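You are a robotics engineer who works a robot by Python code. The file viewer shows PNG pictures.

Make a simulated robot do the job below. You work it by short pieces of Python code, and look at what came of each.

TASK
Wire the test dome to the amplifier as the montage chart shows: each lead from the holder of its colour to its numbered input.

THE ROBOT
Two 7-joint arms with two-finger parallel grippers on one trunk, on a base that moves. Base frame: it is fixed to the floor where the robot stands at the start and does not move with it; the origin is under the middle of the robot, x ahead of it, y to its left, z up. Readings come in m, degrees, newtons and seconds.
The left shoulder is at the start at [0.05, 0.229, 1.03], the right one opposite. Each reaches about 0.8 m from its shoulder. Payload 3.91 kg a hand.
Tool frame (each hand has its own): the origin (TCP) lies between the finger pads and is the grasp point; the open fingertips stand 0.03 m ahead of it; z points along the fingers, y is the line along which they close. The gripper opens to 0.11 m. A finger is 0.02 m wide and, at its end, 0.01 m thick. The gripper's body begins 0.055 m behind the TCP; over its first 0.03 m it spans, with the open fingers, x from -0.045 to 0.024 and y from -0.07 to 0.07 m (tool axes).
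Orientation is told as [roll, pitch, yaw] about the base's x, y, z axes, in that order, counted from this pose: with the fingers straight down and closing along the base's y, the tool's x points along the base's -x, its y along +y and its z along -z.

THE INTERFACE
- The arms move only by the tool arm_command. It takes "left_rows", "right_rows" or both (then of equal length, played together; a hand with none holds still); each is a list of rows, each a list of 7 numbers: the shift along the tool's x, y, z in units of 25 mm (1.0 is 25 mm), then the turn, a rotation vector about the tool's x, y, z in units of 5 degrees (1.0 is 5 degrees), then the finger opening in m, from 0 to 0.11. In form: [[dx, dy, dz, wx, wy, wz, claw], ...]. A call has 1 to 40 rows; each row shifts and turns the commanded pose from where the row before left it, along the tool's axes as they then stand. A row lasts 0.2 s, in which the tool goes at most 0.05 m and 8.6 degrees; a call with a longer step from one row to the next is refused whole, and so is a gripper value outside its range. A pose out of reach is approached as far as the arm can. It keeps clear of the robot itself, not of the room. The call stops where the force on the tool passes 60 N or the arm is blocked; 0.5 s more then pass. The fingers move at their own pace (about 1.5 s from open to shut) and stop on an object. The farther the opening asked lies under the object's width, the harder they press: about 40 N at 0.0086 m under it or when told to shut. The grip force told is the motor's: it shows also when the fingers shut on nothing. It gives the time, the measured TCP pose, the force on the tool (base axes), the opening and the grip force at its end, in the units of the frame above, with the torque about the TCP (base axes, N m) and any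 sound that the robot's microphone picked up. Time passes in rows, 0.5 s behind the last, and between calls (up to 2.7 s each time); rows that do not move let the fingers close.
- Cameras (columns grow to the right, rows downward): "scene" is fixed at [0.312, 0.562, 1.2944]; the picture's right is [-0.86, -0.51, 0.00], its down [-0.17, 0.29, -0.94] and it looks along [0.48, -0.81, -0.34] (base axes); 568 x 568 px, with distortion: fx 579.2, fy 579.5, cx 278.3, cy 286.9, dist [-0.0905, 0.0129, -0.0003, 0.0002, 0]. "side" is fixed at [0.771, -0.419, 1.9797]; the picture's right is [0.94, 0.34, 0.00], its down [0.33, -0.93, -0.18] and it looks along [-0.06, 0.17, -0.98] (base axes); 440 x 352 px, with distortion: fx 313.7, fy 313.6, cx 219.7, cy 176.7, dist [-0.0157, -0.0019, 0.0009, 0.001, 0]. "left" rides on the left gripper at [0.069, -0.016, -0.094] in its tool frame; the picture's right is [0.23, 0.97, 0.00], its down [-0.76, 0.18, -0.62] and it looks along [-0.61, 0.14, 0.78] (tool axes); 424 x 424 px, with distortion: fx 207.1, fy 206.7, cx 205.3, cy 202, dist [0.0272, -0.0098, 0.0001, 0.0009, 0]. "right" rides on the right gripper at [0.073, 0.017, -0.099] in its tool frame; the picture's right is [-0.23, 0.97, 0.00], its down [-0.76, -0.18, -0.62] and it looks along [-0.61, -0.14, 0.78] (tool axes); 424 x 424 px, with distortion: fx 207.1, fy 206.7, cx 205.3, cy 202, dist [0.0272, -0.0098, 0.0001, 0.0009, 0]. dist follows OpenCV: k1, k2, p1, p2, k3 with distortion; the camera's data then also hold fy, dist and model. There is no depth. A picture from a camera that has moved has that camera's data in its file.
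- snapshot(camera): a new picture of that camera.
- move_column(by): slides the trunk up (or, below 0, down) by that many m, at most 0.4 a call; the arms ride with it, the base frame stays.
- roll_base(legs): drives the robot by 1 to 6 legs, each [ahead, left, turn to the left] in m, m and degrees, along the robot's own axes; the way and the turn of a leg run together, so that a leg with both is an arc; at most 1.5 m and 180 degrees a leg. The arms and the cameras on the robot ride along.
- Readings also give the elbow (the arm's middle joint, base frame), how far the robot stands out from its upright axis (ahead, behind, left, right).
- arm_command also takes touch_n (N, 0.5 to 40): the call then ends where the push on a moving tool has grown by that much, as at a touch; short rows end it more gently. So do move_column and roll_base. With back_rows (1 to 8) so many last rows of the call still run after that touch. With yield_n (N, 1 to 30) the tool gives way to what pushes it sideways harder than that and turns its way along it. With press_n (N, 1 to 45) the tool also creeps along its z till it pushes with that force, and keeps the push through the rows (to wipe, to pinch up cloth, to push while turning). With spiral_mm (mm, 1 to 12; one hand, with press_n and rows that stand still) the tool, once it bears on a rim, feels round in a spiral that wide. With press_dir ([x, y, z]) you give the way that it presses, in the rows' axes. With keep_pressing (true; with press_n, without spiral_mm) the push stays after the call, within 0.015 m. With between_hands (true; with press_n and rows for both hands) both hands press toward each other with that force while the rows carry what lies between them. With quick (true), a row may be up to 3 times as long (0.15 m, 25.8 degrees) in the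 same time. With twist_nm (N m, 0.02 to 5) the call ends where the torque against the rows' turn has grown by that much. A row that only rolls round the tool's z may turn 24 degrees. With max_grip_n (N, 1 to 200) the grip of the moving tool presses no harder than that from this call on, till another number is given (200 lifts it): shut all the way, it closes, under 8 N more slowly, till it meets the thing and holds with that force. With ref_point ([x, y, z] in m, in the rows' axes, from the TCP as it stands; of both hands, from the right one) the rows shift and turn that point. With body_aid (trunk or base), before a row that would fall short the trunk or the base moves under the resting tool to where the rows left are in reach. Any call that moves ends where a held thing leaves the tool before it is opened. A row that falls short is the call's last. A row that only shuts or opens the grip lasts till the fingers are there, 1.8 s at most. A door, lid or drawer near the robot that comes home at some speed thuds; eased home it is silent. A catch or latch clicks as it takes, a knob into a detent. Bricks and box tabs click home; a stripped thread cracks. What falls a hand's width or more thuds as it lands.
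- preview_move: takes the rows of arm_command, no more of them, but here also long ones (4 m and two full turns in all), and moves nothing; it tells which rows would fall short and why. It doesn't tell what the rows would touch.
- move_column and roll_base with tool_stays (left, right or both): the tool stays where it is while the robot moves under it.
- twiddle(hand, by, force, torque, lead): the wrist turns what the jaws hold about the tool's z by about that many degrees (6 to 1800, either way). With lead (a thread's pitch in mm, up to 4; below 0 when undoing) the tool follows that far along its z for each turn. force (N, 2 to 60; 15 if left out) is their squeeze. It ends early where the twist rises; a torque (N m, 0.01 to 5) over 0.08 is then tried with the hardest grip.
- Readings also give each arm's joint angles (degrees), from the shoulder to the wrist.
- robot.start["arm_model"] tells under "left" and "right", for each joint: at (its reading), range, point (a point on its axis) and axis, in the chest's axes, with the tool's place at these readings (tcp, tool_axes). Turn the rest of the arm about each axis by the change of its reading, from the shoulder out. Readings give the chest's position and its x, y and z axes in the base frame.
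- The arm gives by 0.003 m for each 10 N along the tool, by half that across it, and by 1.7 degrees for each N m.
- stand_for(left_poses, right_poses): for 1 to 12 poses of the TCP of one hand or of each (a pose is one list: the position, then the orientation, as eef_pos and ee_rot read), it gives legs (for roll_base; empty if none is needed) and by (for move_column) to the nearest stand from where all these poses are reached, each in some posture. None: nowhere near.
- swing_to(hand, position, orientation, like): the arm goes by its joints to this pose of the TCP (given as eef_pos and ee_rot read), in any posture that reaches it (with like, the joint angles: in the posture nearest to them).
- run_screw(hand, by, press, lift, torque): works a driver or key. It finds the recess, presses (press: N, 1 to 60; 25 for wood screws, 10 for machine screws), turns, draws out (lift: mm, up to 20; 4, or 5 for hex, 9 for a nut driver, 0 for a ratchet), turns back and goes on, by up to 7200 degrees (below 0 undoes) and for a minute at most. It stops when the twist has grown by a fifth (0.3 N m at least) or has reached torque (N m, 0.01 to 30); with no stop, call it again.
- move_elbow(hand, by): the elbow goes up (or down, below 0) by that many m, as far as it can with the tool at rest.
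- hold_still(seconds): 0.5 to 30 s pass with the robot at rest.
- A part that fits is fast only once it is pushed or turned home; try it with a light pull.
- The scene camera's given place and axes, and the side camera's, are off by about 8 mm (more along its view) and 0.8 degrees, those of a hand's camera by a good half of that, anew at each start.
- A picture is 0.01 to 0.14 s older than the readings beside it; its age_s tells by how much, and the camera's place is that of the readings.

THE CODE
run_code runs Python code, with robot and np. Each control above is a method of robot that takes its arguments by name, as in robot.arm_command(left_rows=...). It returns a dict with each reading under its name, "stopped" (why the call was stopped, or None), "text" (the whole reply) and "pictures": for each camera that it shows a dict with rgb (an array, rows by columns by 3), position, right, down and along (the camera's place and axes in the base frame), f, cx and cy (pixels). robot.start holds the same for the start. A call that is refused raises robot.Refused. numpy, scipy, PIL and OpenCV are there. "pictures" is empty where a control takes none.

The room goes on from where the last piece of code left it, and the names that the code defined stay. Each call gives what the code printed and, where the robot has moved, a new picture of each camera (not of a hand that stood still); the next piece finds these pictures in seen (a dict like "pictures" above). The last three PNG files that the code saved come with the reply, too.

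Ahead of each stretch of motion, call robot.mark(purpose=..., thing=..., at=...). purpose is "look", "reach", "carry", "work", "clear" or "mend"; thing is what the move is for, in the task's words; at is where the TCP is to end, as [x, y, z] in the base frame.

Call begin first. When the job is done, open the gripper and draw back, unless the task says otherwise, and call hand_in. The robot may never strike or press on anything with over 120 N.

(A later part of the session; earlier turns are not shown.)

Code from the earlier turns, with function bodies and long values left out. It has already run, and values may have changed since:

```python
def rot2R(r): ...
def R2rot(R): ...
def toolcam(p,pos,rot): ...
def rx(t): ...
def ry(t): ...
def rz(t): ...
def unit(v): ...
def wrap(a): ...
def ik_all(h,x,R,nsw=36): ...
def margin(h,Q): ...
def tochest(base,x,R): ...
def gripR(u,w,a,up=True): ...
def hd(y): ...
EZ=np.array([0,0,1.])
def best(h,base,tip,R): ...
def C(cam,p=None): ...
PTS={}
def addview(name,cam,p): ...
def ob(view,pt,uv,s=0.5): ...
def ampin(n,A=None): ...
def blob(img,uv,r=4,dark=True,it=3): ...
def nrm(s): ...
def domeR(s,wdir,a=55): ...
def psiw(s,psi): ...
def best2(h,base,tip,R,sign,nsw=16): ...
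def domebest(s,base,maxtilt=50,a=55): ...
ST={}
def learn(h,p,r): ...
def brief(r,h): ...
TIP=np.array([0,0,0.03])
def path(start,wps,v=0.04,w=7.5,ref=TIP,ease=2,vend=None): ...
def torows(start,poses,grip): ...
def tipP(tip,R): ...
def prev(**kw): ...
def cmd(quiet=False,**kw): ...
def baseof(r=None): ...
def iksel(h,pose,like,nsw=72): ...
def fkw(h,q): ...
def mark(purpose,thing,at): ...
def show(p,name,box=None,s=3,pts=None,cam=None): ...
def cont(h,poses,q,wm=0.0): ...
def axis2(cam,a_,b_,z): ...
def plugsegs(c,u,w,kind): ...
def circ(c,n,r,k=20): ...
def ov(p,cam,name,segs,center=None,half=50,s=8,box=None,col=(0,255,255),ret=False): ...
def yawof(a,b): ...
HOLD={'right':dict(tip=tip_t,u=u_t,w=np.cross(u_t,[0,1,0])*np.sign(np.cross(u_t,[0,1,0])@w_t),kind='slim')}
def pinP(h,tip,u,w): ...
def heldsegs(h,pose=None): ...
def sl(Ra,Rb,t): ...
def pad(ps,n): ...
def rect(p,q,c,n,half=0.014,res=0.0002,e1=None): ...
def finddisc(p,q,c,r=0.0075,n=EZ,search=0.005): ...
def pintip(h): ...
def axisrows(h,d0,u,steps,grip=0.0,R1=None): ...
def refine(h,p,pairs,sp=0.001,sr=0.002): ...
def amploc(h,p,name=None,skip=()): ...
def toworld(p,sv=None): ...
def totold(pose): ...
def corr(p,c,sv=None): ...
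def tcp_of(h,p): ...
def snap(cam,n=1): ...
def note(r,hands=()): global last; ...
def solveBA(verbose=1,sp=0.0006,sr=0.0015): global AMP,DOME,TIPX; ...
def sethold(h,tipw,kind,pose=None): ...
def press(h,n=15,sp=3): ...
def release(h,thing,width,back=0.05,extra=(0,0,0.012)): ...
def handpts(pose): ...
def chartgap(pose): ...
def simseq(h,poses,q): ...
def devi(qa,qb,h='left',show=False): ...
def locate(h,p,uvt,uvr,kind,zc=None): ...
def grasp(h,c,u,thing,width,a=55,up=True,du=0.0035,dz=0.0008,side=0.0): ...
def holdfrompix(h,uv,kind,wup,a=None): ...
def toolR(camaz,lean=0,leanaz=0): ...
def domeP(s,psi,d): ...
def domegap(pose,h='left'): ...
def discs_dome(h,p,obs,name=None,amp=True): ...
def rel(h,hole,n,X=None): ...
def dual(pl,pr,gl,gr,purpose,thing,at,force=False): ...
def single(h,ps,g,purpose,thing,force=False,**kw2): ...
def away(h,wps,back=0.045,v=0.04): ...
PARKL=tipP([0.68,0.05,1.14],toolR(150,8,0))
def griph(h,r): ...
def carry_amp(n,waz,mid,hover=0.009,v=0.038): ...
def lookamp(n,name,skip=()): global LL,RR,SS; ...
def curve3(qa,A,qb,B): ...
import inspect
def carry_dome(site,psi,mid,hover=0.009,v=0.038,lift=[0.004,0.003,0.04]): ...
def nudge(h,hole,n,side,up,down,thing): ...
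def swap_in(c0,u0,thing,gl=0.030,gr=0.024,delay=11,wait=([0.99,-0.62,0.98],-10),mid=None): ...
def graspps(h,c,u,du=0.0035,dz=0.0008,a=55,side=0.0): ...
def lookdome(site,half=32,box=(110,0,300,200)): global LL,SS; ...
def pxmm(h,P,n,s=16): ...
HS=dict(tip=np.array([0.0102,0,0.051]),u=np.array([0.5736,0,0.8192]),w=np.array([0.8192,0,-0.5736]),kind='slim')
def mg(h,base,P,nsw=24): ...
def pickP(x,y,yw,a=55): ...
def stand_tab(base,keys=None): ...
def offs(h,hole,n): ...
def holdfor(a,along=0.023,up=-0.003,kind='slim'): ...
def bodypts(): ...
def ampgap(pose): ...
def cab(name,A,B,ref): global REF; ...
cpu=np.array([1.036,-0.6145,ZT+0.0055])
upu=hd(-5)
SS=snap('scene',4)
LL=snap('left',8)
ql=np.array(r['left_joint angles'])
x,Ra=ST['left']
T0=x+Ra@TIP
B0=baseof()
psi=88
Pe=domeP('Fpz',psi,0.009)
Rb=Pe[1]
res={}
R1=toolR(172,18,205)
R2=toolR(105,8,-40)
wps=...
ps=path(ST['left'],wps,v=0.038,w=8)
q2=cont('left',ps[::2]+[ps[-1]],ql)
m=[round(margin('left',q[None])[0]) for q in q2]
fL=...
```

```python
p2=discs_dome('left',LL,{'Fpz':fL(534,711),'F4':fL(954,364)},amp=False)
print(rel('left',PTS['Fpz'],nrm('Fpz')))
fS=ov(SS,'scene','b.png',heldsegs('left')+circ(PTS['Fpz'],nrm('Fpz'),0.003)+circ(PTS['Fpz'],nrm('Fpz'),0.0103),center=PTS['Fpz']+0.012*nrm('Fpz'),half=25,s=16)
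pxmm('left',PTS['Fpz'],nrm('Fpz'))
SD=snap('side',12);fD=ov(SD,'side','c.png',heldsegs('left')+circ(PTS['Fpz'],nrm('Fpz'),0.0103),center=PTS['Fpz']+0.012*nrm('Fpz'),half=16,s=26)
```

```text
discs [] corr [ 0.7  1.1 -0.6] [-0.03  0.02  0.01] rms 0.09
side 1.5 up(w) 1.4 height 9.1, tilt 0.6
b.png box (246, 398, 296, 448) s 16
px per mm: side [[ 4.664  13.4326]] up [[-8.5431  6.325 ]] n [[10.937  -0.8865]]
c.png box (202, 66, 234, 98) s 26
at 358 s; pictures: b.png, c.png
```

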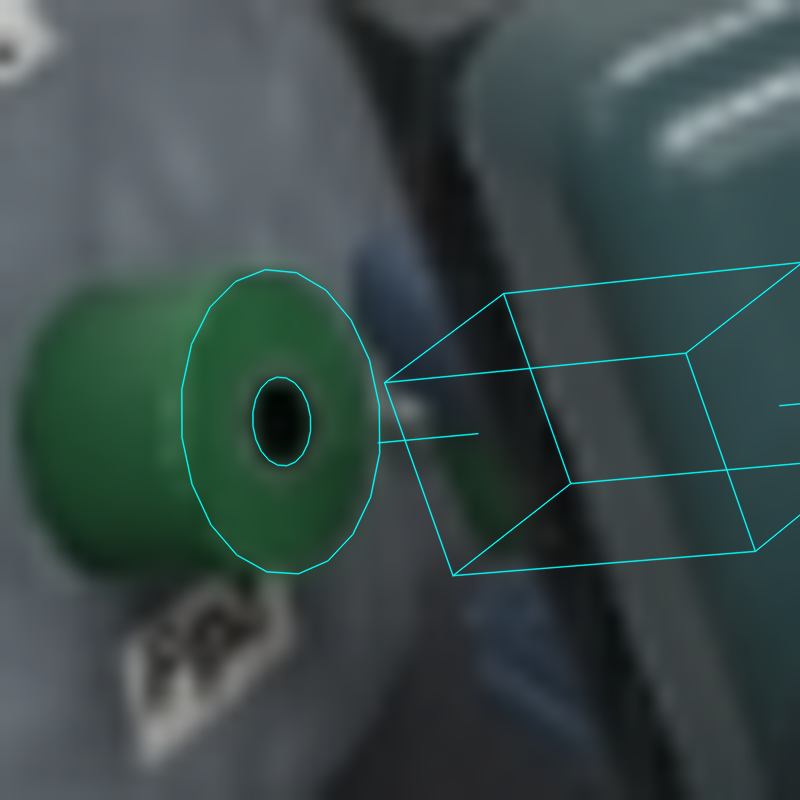

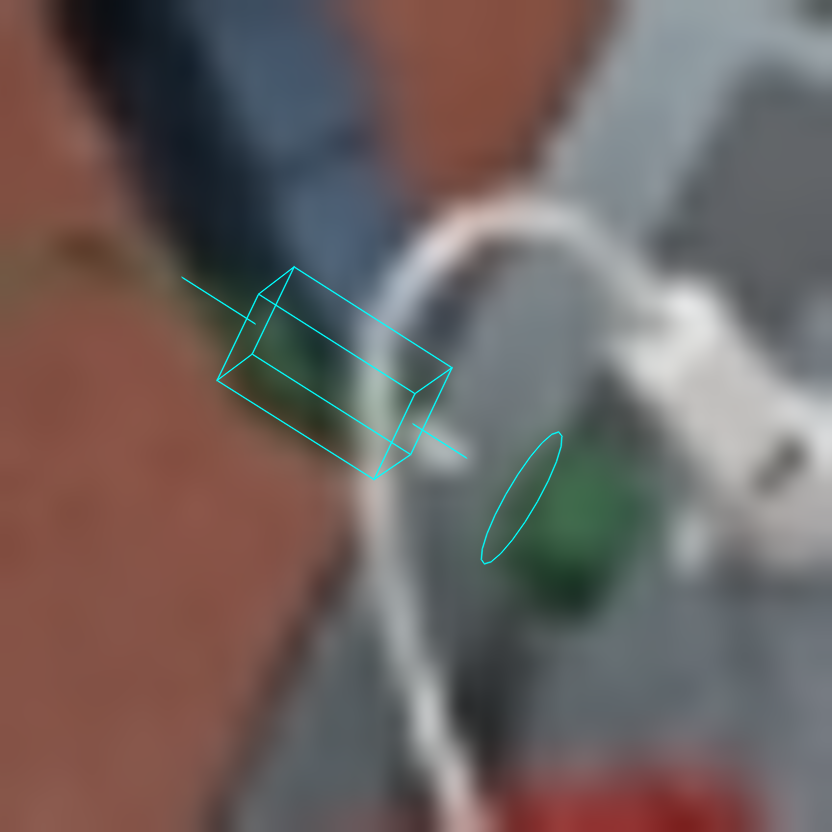

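```python
r=nudge('left',PTS['Fpz'],nrm('Fpz'),-1.3,-1.0,3.0,'green lead: thick electrode into holder Fpz')
r=press('left',15,3)
print(rel('left',PTS['Fpz'],nrm('Fpz')))
RR=snap('right',6)
fR=ov(RR,'right','a.png',plugsegs(cpu,upu,EZ,'slim'),box=(150,110,270,240),s=8)
LL=snap('left',4);show(LL,'b.png',box=(140,60,300,220),s=5)
```

```text
left t 358.7 stop None tcp [0.5567 0.1126 0.9442] rot [  69.   -11.9 -126.5] F [-0.6, -0.5, -0.4] M [0.01, -0.04, 0.01] w 0.0139 g 39.5 q [134.6, 141.5, -126.1, 102.9, 124.6, -76.8, -158.5]
    ["left joints allow a turn about the tool's z of: [10.0, -360.0]"]
side 0.8 up(w) -0.3 height 5.6, tilt 0.1
left t 363.7 stop stopped in row 2 (left hand): it sank and bears again, or is held from two sides; the commanded pose is now the measured one tcp [0.5714 0.1123 0.9375] rot [  68.9  -12.8 -128.2] F [-4.3, 1.4, 0.3] M [0.05, 0.04, -0.04] w 0.0138 g 39.7 q [137.1, 138.7, -129.6, 99.9, 124.8, -76.7, -158.9]
    ["left joints allow a turn about the tool's z of: [20.0, -360.0]", 'the left tool went since the first touch: [0.0058, 0.0008, -0.0022]', 'heard: snap', 'stopped in row 2 (left hand): it sank and bears again, or is held from two sides; the commanded pose is now the measured one']
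side 1.4 up(w) -1.1 height -9.9, tilt 1.8
a.png box (150, 110, 270, 240) s 8
at 364 s; pictures: scene, left, side, a.png, b.png
```

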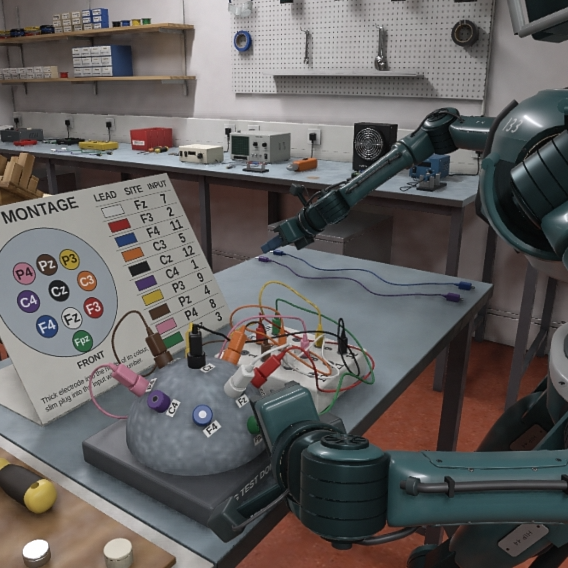

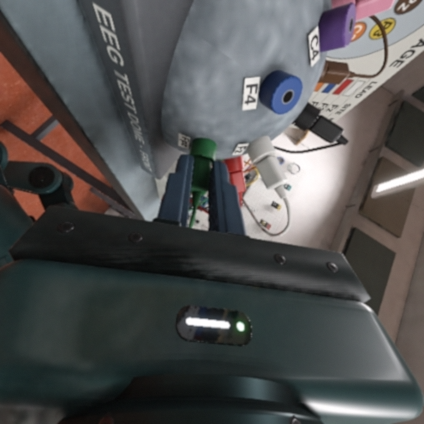

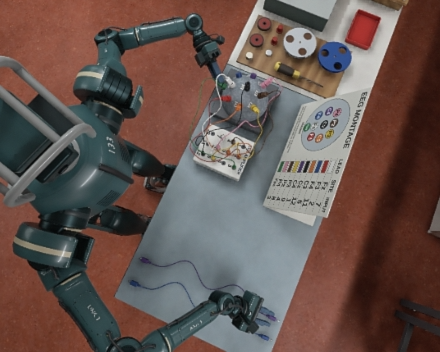

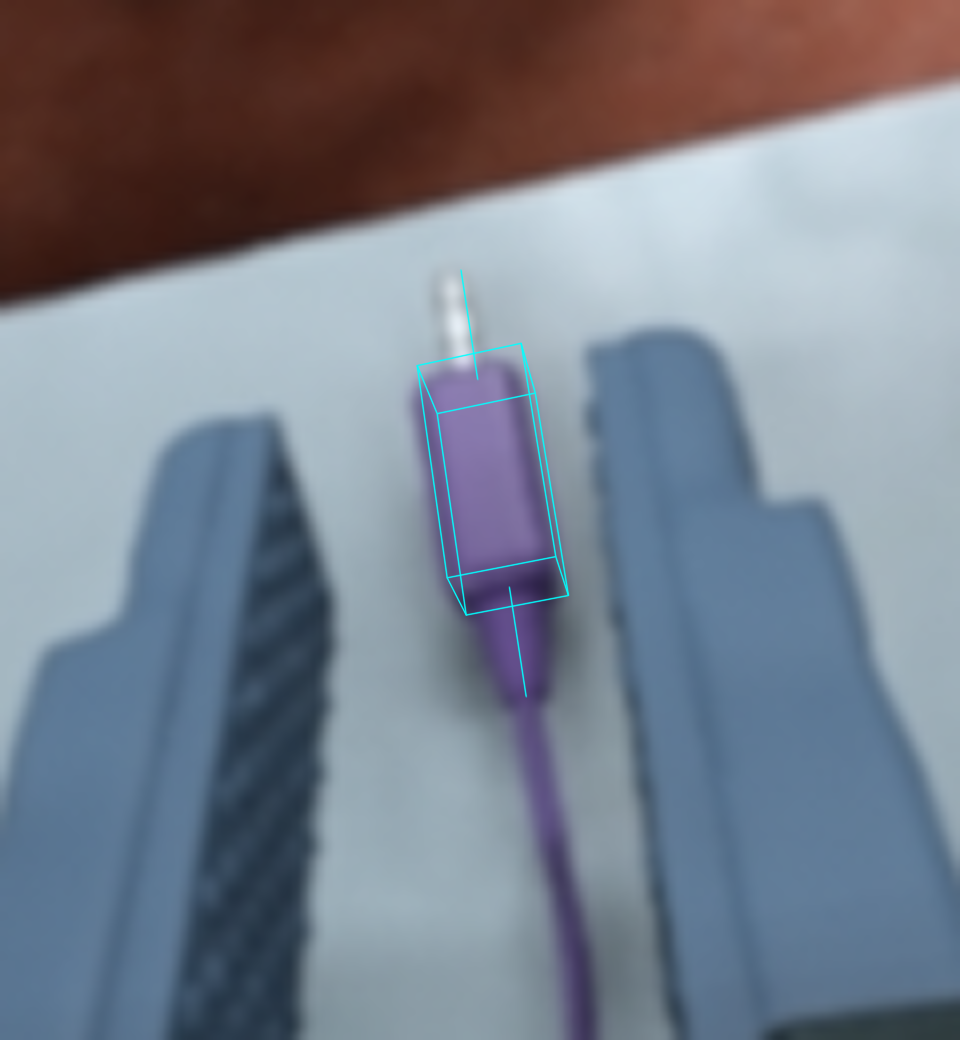

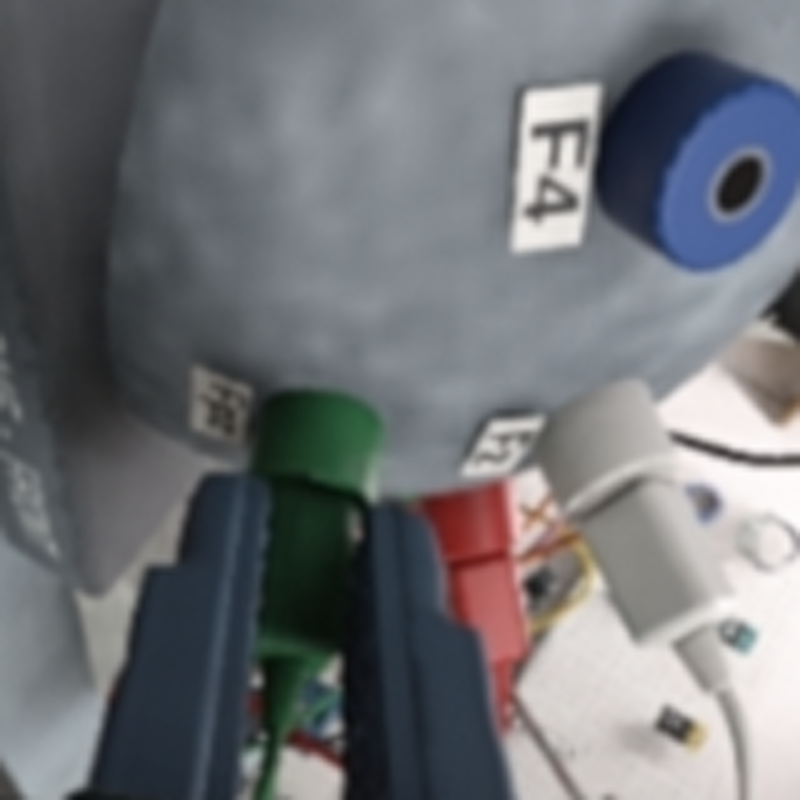

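```python
HOLD['right']=dict(HS)
print(['az%d m %.0f'%(az,mg('right',B0,pinP('right',ampin(1),-EZ,hd(az)),48)) for az in (0,-15,-30,-45,-60,-75,-95,-120)])
c,u=locate('right',RR,fR(448,268),fR(528,703),'slim')
pr,T=graspps('right',c,u,du=0.0025)
Ra=ST['left'][1];R2=toolR(105,8,-40)
pl=away('left',[tipP([0.555,0.135,1.01],sl(Ra,R2,0.35)),tipP([0.62,0.10,1.10],R2),PARKL],back=0.035)
q2=cont('left',pl[::2]+[pl[-1]],np.array(r['left_joint angles']));print([round(margin('left',q[None])[0]) for q in q2])
n=max(len(pl),len(pr)+2);gr=[0.024]*(n-2)+[0.0]*2
pr=[ST['right']]*(n-2-len(pr))+pr+[pr[-1]]*2
r=dual(pl,pr,0.024,gr,'reach','purple lead: slim plug',pr[-1][0])
hh=griph('right',r)
RR=snap('right',6)
fR=ov(RR,'right','a.png',plugsegs(c,u,EZ,'slim'),box=(170,125,250,215),s=11)
LL=snap('left',10);fL=ov(LL,'left','b.png',circ(ampin(1),EZ,0.008),box=(70,90,210,190),s=8)
SS=snap('scene',10);fS=ov(SS,'scene','c.png',circ(ampin(1),EZ,0.008),box=(200,285,320,375),s=10)
```

```text
['az0 m -99', 'az-15 m -99', 'az-30 m -99', 'az-45 m -7', 'az-60 m 8', 'az-75 m 14', 'az-95 m 17', 'az-120 m 15']
centre [ 1.0359 -0.6139  0.8558] yaw -3.4 length 50.8 of 49.5
[9, 10, 15, 18, 27, 20, 21, 26, 27, 23, 23]
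rows 19 19 hand gap 0.631 chart 0.281
preview: every row is in reach
left t 368.6 stop None tcp [0.6765 0.051  1.1684] rot [  4.   -7.1 -30.3] F [-0.8, 0.4, -0.5] M [0.02, 0.0, 0.0] w 0.0236 g 0.1 q [103.5, 77.1, -71.3, 107.2, 99.4, -112.0, -2.5]
    ["left joints allow a turn about the tool's z of: [170.0, -170.0]", "right joints allow a turn about the tool's z of: [360.0, -110.0]"]
right t 368.6 stop None tcp [ 1.0133 -0.6114  0.8771] rot [  0.1  54.9 176.6] F [0.1, 0.0, 0.7] M [0.0, 0.03, 0.02] w 0.011 g 40.3 q [87.3, 37.6, -124.1, 76.2, 20.7, -36.6, -76.5]
    ["left joints allow a turn about the tool's z of: [170.0, -170.0]", "right joints allow a turn about the tool's z of: [360.0, -110.0]"]
tip heights 9.5 7.8
a.png box (170, 125, 250, 215) s 11
b.png box (70, 90, 210, 190) s 8
c.png box (200, 285, 320, 375) s 10
at 369 s; pictures: scene, right, left, side, a.png, b.png, c.png
```

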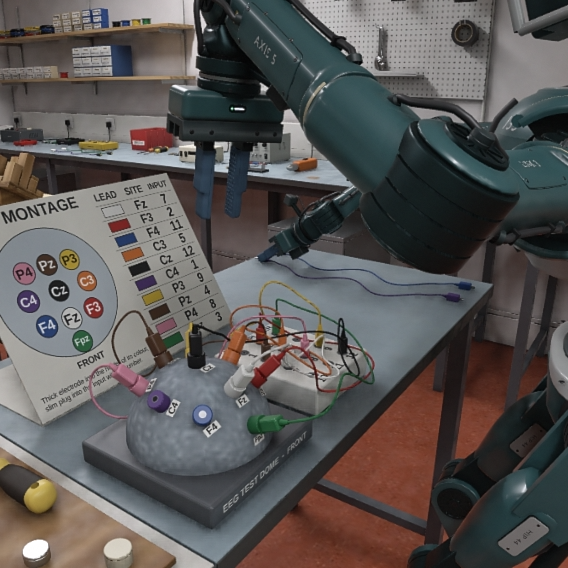

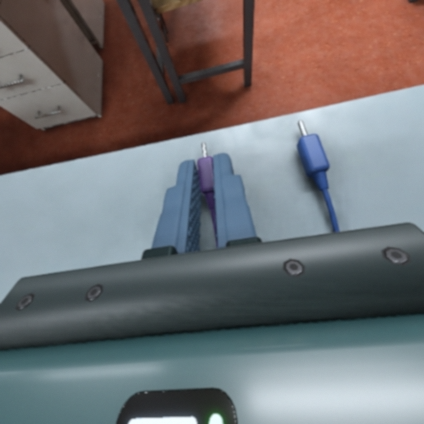

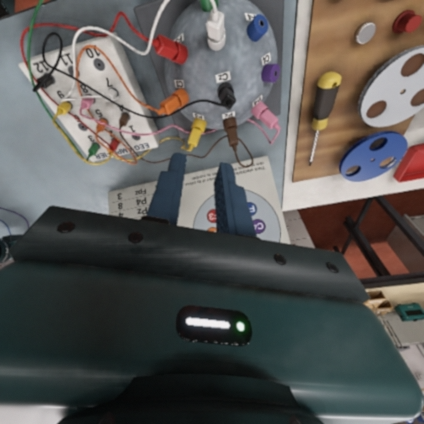

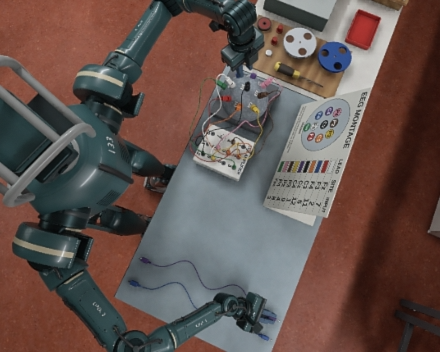

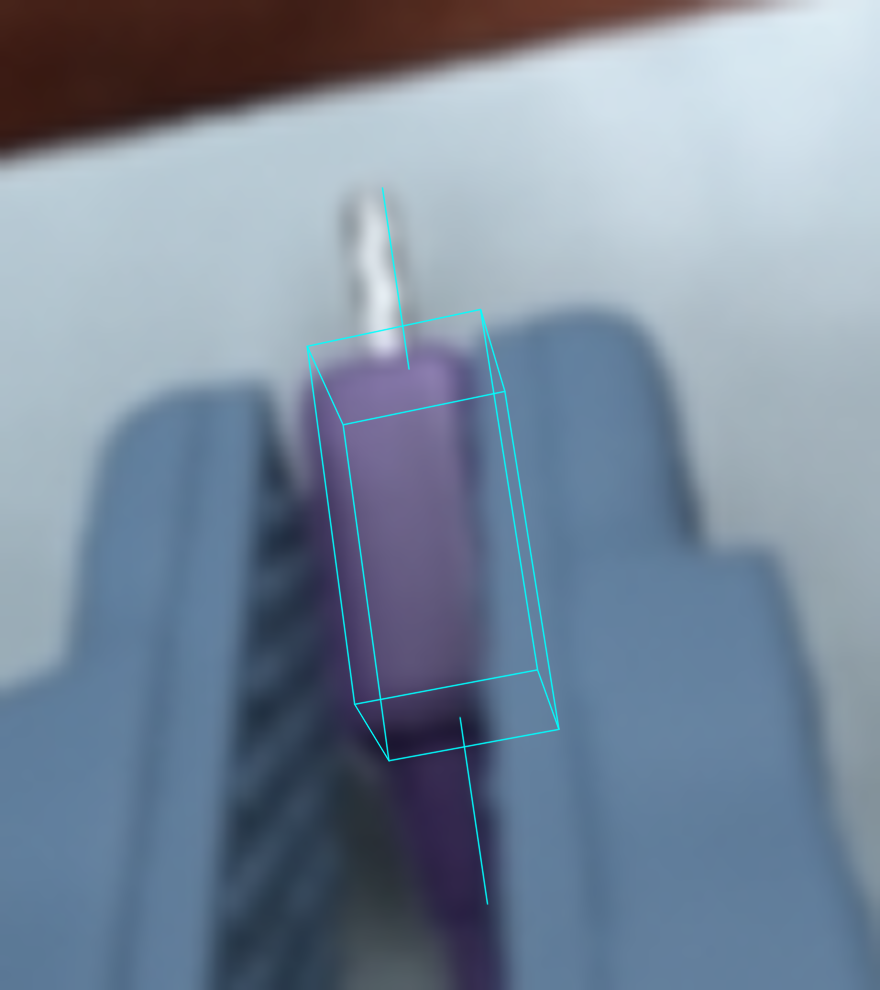

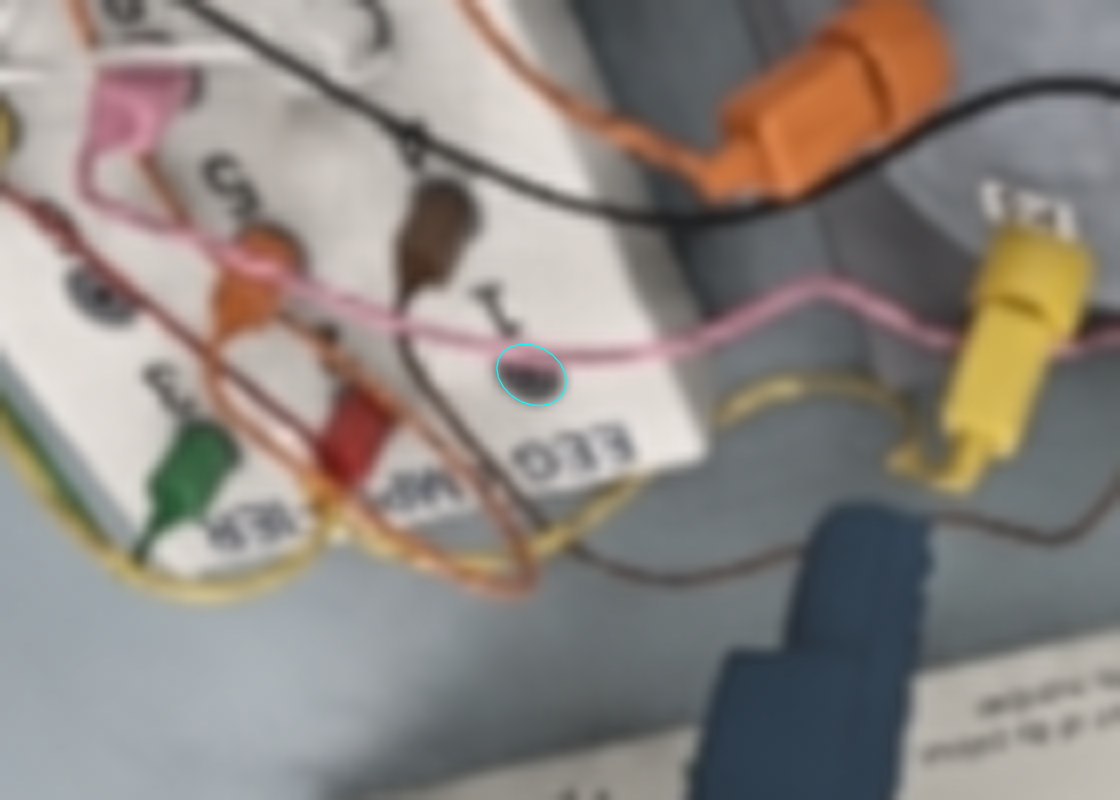

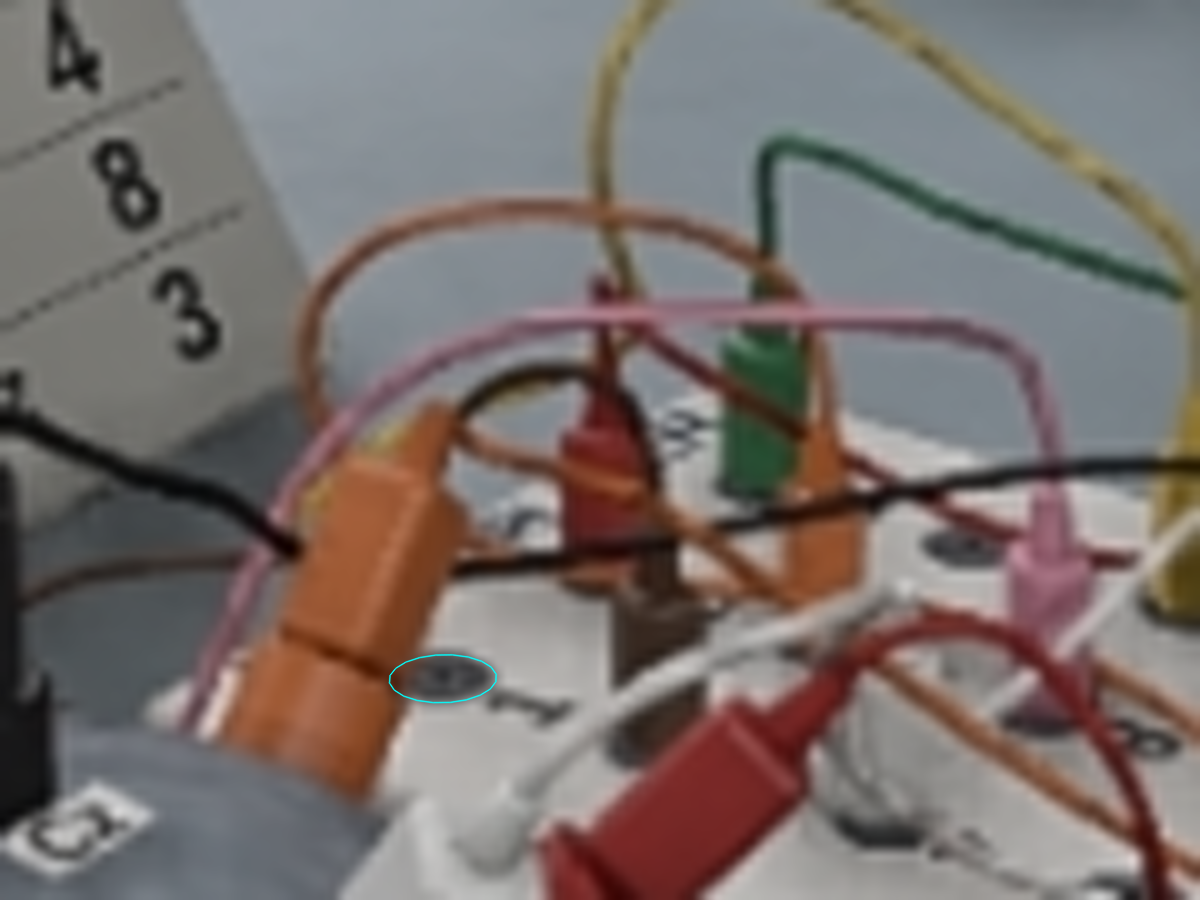

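```python
holdfrompix('right',fR(367,190),'slim',-0.003)
az=-82;P1=ampin(1)
Pm=pinP('right',P1+[0.001,0.022,0.062],-EZ,hd(az));x,Ra=ST['right'];T0=x+Ra@TIP;Rb=Pm[1]
wr=[tipP(T0+[-0.008,0.002,0.04],Ra),tipP([0.95,-0.52,0.99],sl(Ra,Rb,0.2)),tipP([0.84,-0.33,1.06],sl(Ra,Rb,0.6)),tipP([0.77,-0.14,1.065],sl(Ra,Rb,0.95)),pinP('right',P1+[0.002,0.018,0.105],-EZ,hd(az)),Pm]
ps=path(ST['right'],wr,v=0.032,w=7.5)
q2=cont('right',ps[::2]+[ps[-1]],np.array(r['right_joint angles']));print([round(margin('right',q[None])[0]) for q in q2],q2[-1].round())
print('gap to left hand',min(np.linalg.norm(handpts(a)[:,None]-handpts(ST['left'])[None],axis=2).min() for a in ps))
pv=prev(right_rows=torows(ST['right'],ps,0.0))
```

```text
hold tip [10.8  0.3 50.6] along 23.0 up -3.0 u [ 0.575  -0.      0.8181]
[22, 21, 23, 28, 34, 39, 41, 38, 31, 25, 17, 12, 11, 11] [ 88. -12. -91.  62. 102. -56. -24.]
gap to left hand 0.13287335554276983
preview: every row is in reach
at 369 s; pictures: scene, side
```

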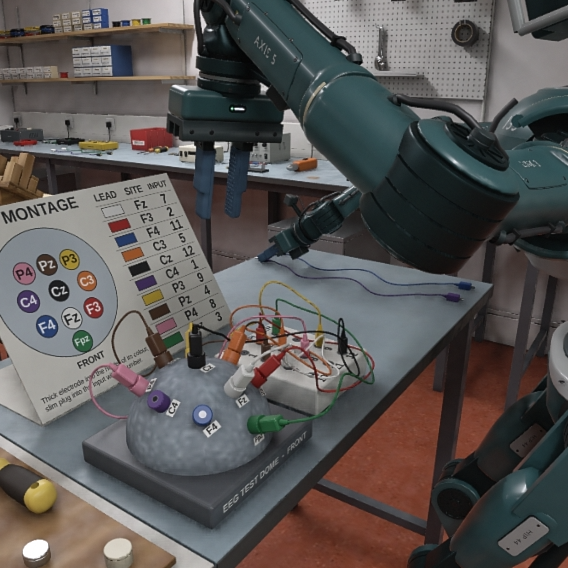

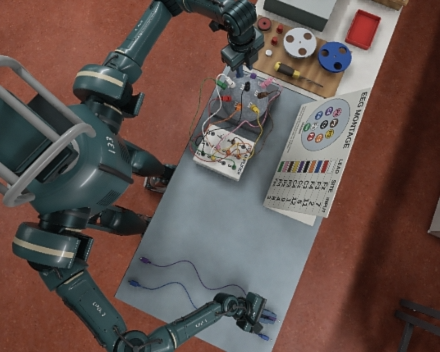

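```python
r=single('right',ps,0.0,'carry','purple lead: slim plug to input 1')
def lookwide(n):
    global RR,SS,LL
    RR=snap('right',4);SS=snap('scene',6);LL=snap('left',6)
    fR=ov(RR,'right','a.png',circ(ampin(n),EZ,0.008)+heldsegs('right')[-2:],box=(100,20,320,230),s=5)
    fS=ov(SS,'scene','b.png',heldsegs('right')+circ(ampin(n),EZ,0.008),center=ampin(n)+[0,0,0.045],half=65,s=8)
    fL=ov(LL,'left','c.png',heldsegs('right')[-2:]+circ(ampin(n),EZ,0.008),box=(0,20,220,220),s=5);return fR,fS,fL
fR,fS,fL=lookwide(1)
```

```text
rows 25 chart 0.136
preview: every row is in reach
right t 374.1 stop None tcp [ 0.75   -0.0928  1.0019] rot [ -0.3 -35.2  98.5] F [-0.1, -0.1, -0.1] M [0.0, 0.03, 0.01] w 0.011 g 40.2 q [88.3, -11.6, -91.9, 61.7, 102.9, -55.0, -24.7]
    ["right joints allow a turn about the tool's z of: [220.0, -140.0]"]
a.png box (100, 20, 320, 230) s 5
b.png box (178, 259, 308, 389) s 8
c.png box (0, 20, 220, 220) s 5
at 374 s; pictures: scene, right, side, a.png, b.png, c.png
```

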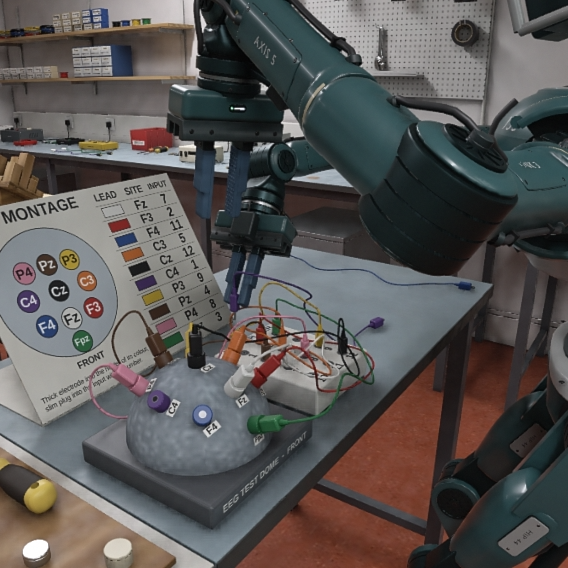

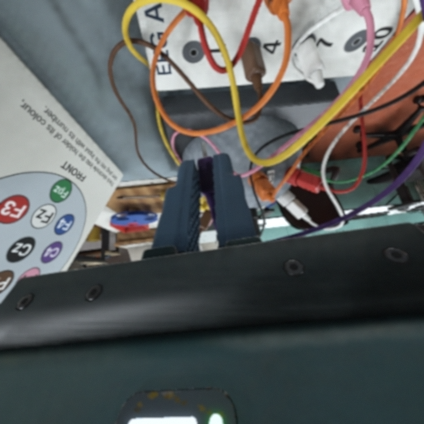

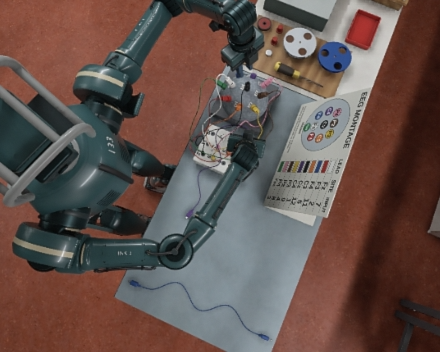

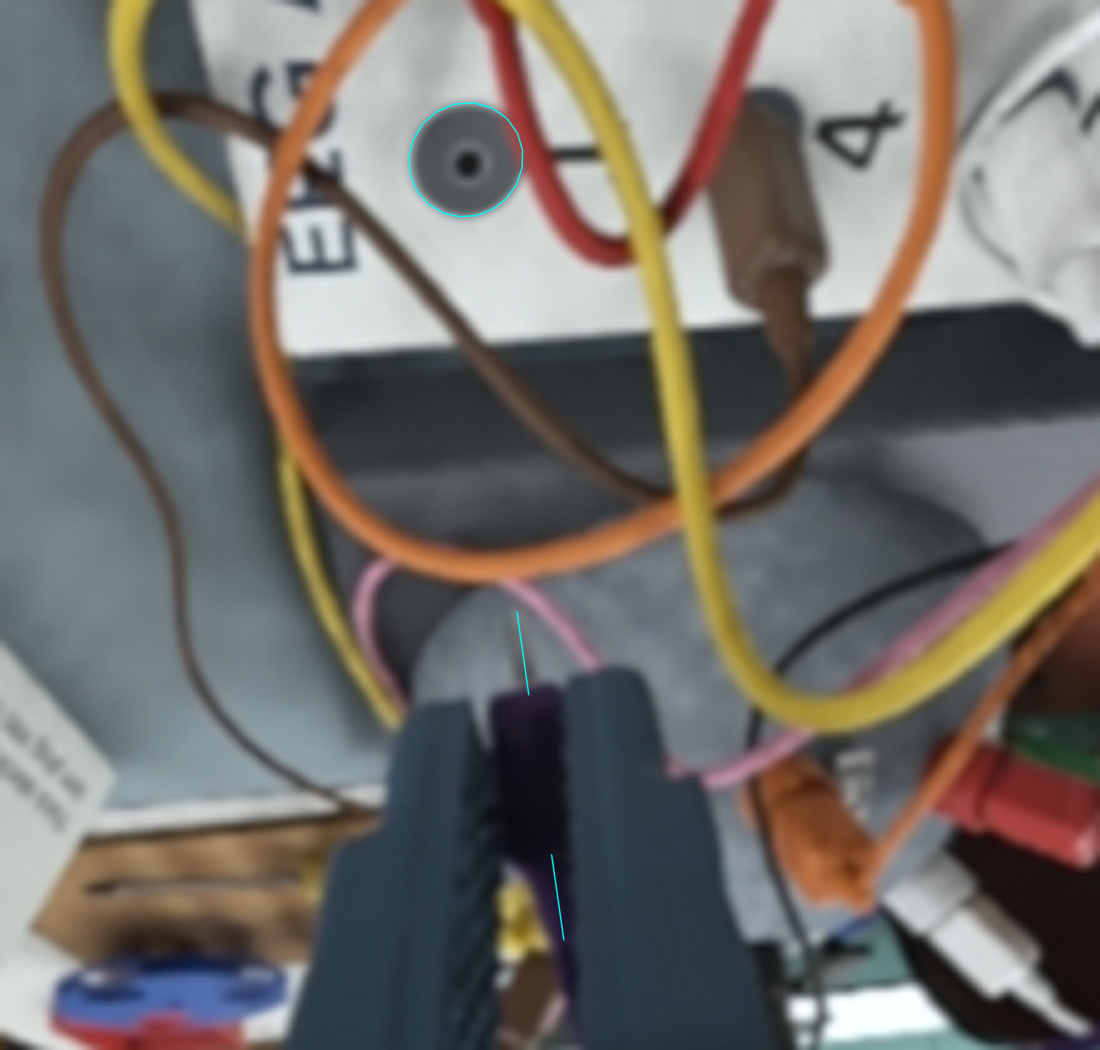

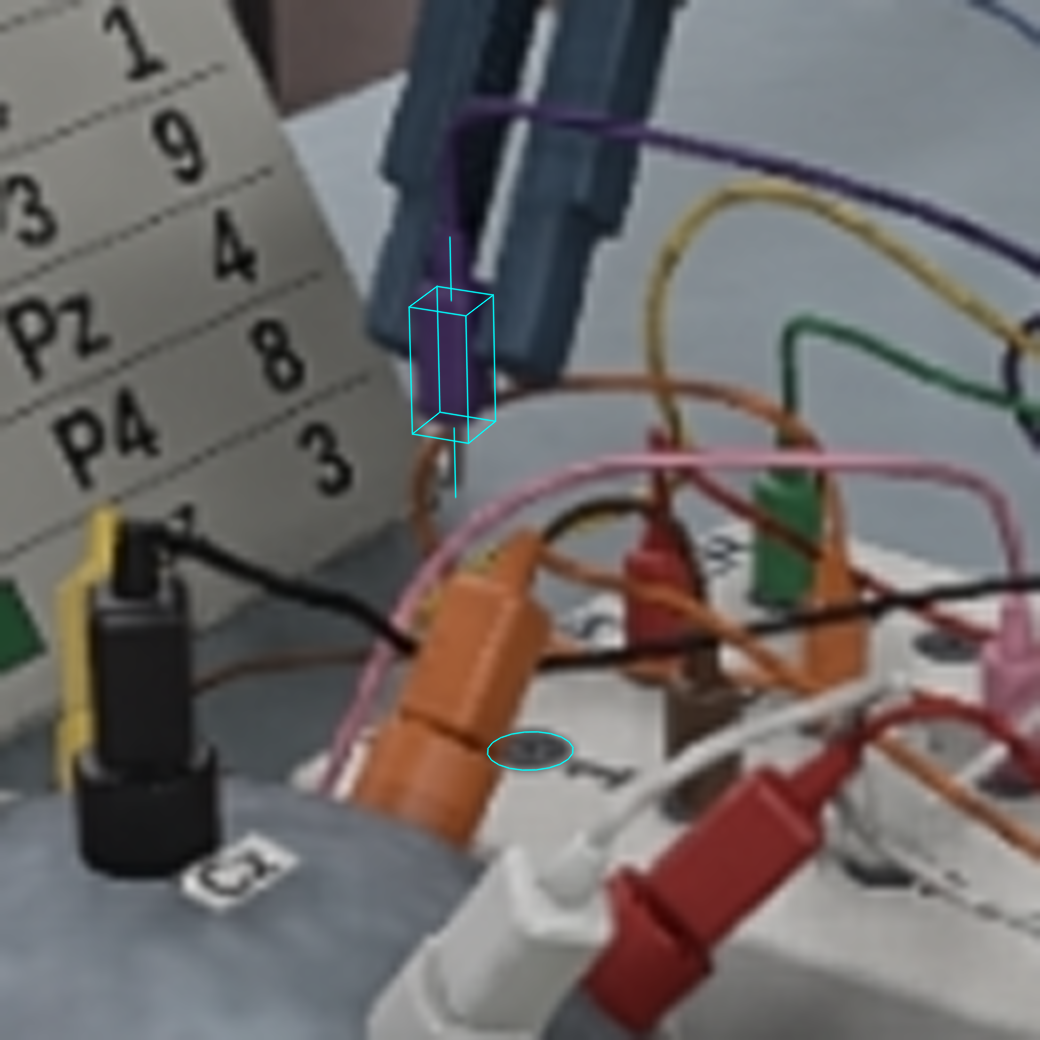

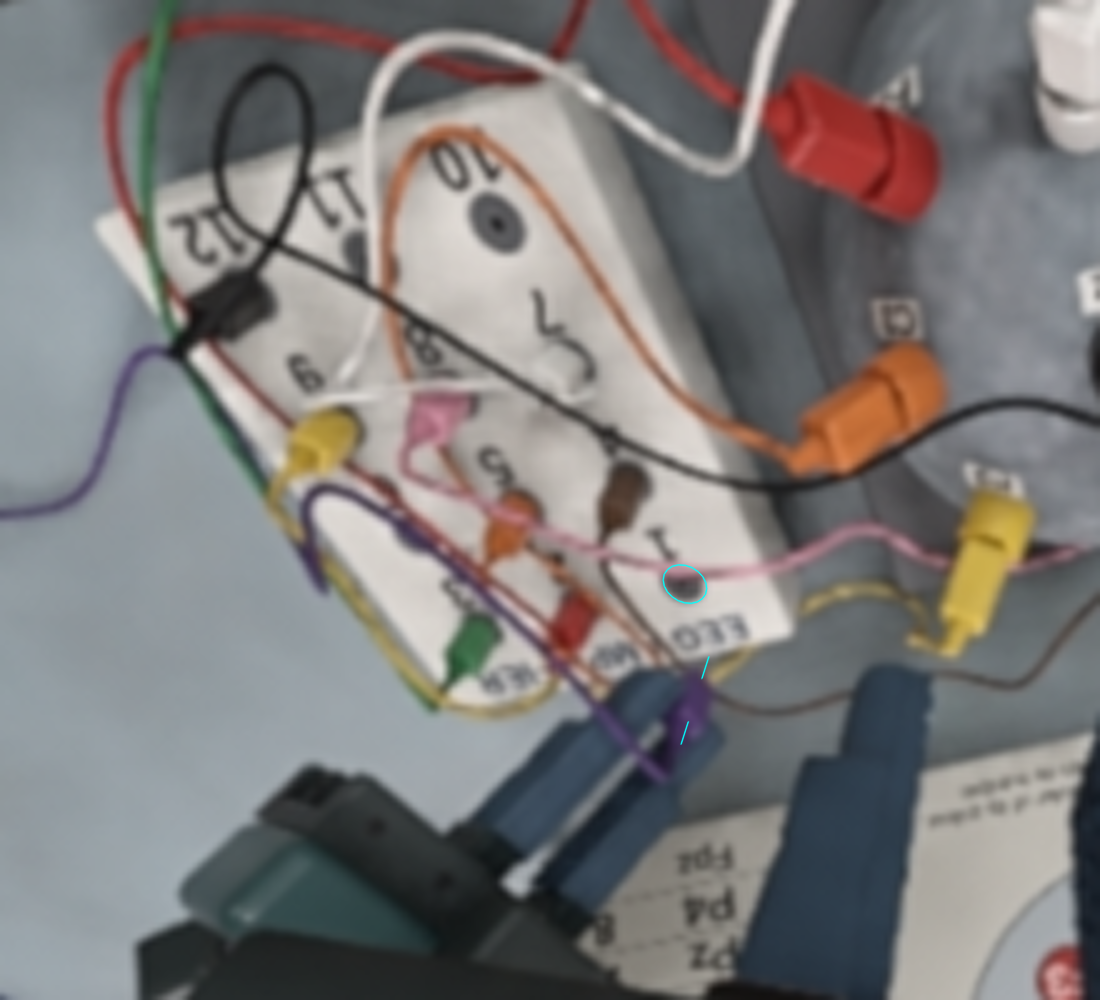

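```python
import inspect
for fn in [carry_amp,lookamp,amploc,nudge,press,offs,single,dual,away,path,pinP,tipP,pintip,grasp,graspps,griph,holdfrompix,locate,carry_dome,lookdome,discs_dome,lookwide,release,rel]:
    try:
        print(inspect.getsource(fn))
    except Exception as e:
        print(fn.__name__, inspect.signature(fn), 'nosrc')
print(az,P1,pintip('right')-P1)
```

```text
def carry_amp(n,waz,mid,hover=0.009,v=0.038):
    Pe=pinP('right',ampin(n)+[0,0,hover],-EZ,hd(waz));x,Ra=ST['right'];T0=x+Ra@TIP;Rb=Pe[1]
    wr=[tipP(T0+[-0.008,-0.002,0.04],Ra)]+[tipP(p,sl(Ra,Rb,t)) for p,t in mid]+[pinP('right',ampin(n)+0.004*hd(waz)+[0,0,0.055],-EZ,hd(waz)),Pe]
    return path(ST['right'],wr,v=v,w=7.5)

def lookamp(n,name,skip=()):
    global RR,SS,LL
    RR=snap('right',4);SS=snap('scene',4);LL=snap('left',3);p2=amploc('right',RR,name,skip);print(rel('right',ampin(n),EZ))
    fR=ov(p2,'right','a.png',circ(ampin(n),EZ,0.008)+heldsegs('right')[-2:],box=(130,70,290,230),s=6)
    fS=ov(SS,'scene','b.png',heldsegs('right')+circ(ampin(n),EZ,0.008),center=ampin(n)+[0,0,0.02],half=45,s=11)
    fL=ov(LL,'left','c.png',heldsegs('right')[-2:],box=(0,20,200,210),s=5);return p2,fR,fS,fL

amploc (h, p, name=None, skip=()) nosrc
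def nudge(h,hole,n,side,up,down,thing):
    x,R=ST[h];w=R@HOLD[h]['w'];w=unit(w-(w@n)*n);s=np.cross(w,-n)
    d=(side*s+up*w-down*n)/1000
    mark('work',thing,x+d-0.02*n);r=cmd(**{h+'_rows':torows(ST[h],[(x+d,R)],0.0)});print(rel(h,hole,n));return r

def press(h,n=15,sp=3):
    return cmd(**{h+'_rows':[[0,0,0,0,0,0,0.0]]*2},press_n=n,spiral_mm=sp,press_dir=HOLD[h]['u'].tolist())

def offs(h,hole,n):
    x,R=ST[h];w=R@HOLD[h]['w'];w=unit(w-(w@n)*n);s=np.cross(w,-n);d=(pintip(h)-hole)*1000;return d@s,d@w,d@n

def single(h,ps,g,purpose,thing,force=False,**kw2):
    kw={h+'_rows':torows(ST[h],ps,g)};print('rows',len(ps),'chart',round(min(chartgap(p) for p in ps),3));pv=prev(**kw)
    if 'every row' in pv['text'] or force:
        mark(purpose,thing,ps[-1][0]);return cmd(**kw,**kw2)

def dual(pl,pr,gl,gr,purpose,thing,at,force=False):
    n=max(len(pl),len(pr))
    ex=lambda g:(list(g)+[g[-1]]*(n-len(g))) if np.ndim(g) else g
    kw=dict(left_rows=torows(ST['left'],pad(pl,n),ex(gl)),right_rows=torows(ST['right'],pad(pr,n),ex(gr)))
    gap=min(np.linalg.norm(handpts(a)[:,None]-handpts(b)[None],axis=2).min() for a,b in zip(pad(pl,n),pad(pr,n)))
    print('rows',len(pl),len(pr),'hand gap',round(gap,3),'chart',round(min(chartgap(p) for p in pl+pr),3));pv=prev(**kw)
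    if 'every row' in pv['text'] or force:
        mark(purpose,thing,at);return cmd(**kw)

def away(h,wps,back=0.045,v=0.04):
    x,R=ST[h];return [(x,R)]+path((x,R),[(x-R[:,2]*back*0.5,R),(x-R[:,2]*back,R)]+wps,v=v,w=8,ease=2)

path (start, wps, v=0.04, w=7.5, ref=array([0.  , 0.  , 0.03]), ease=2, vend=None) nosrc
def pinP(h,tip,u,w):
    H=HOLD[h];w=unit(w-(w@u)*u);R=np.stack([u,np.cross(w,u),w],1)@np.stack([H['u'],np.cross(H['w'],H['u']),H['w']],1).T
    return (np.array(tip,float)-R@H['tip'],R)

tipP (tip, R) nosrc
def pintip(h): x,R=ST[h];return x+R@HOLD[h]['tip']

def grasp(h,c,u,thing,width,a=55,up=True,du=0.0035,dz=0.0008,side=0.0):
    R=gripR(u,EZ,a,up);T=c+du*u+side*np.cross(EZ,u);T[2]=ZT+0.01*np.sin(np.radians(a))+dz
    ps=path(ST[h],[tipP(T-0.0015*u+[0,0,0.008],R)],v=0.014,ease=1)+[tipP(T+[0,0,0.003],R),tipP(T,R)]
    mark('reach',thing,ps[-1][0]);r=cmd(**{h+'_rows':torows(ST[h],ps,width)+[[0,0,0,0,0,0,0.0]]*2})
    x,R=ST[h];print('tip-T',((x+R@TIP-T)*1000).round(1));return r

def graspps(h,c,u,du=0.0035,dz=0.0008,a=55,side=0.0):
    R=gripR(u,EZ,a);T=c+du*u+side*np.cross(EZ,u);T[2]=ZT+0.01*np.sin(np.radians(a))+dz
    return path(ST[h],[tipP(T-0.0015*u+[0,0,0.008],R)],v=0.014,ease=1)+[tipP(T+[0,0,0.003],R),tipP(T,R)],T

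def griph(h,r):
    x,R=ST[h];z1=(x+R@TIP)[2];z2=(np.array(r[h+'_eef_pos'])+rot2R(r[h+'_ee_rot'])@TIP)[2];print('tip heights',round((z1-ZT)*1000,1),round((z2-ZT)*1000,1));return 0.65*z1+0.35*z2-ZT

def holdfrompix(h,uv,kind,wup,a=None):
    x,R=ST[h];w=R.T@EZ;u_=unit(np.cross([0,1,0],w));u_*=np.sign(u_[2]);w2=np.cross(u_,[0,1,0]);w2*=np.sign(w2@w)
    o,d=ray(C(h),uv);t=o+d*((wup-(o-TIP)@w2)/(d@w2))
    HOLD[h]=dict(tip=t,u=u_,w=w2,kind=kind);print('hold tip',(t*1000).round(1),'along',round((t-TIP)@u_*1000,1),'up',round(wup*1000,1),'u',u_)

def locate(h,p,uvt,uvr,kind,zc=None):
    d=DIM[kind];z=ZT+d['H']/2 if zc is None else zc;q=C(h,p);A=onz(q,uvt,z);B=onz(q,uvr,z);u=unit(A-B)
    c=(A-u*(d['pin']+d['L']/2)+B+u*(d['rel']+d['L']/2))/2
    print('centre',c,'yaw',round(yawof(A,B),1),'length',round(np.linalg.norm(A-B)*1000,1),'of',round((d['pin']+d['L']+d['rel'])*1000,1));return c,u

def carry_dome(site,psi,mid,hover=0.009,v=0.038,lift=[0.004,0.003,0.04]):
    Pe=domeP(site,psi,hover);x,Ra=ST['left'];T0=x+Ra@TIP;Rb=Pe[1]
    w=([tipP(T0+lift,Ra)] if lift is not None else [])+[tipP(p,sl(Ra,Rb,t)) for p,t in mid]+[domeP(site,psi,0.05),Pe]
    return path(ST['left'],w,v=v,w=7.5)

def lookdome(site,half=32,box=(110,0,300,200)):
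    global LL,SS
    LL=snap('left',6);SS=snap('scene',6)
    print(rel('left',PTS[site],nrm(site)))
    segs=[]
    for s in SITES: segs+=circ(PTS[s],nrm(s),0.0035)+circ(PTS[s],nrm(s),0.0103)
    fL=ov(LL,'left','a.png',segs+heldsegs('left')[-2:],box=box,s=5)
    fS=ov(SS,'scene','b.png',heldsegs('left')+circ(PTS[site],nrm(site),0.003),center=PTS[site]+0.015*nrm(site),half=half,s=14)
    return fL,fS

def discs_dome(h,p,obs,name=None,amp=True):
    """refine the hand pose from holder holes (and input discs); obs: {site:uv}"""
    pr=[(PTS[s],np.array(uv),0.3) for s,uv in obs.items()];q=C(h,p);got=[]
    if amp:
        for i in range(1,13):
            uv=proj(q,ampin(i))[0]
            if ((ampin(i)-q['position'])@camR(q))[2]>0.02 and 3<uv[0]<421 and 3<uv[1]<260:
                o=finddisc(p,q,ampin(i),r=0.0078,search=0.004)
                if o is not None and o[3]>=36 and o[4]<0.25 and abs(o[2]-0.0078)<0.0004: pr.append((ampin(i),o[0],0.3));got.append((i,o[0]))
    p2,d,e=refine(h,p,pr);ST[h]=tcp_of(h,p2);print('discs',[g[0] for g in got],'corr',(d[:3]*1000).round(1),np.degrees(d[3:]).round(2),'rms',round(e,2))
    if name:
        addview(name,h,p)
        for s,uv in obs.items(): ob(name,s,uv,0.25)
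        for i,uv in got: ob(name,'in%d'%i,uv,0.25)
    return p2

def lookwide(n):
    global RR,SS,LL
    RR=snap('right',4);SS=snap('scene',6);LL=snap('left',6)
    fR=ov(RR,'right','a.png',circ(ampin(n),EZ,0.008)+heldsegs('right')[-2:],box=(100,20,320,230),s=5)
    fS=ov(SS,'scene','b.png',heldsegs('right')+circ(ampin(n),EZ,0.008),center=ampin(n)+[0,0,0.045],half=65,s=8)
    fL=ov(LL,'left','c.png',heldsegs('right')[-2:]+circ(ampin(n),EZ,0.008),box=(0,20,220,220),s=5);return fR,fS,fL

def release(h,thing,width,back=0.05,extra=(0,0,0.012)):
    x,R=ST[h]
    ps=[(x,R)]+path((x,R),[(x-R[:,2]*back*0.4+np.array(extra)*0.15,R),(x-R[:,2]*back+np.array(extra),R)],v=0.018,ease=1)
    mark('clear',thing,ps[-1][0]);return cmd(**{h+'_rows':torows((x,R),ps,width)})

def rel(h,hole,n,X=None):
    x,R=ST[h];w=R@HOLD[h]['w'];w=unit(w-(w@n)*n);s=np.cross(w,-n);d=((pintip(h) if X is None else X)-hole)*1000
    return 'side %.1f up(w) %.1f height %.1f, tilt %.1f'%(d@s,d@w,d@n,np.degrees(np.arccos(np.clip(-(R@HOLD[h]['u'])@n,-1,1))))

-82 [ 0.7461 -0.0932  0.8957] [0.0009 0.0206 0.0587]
at 374 s; pictures: none, as the robot has not moved
```

```python
fR,fS,fL=lookwide(1)
print([ (i,ampin(i).round(3)) for i in range(1,13)])
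print(ST['right'][0], ST['left'][0])
```

```text
a.png box (100, 20, 320, 230) s 5
b.png box (178, 259, 308, 389) s 8
c.png box (0, 20, 220, 220) s 5
[(1, array([ 0.746, -0.093,  0.896])), (2, array([ 0.743, -0.135,  0.896])), (3, array([ 0.74 , -0.177,  0.896])), (4, array([ 0.706, -0.09 ,  0.896])), (5, array([ 0.703, -0.132,  0.896])), (6, array([ 0.7  , -0.174,  0.896])), (7, array([ 0.666, -0.087,  0.896])), (8, array([ 0.663, -0.129,  0.896])), (9, array([ 0.66 , -0.171,  0.896])), (10, array([ 0.627, -0.084,  0.896])), (11, array([ 0.624, -0.126,  0.896])), (12, array([ 0.62 , -0.168,  0.896]))]
[ 0.75   -0.0928  1.0019] [0.6765 0.051  1.1684]
at 374 s; pictures: a.png, b.png, c.png
```

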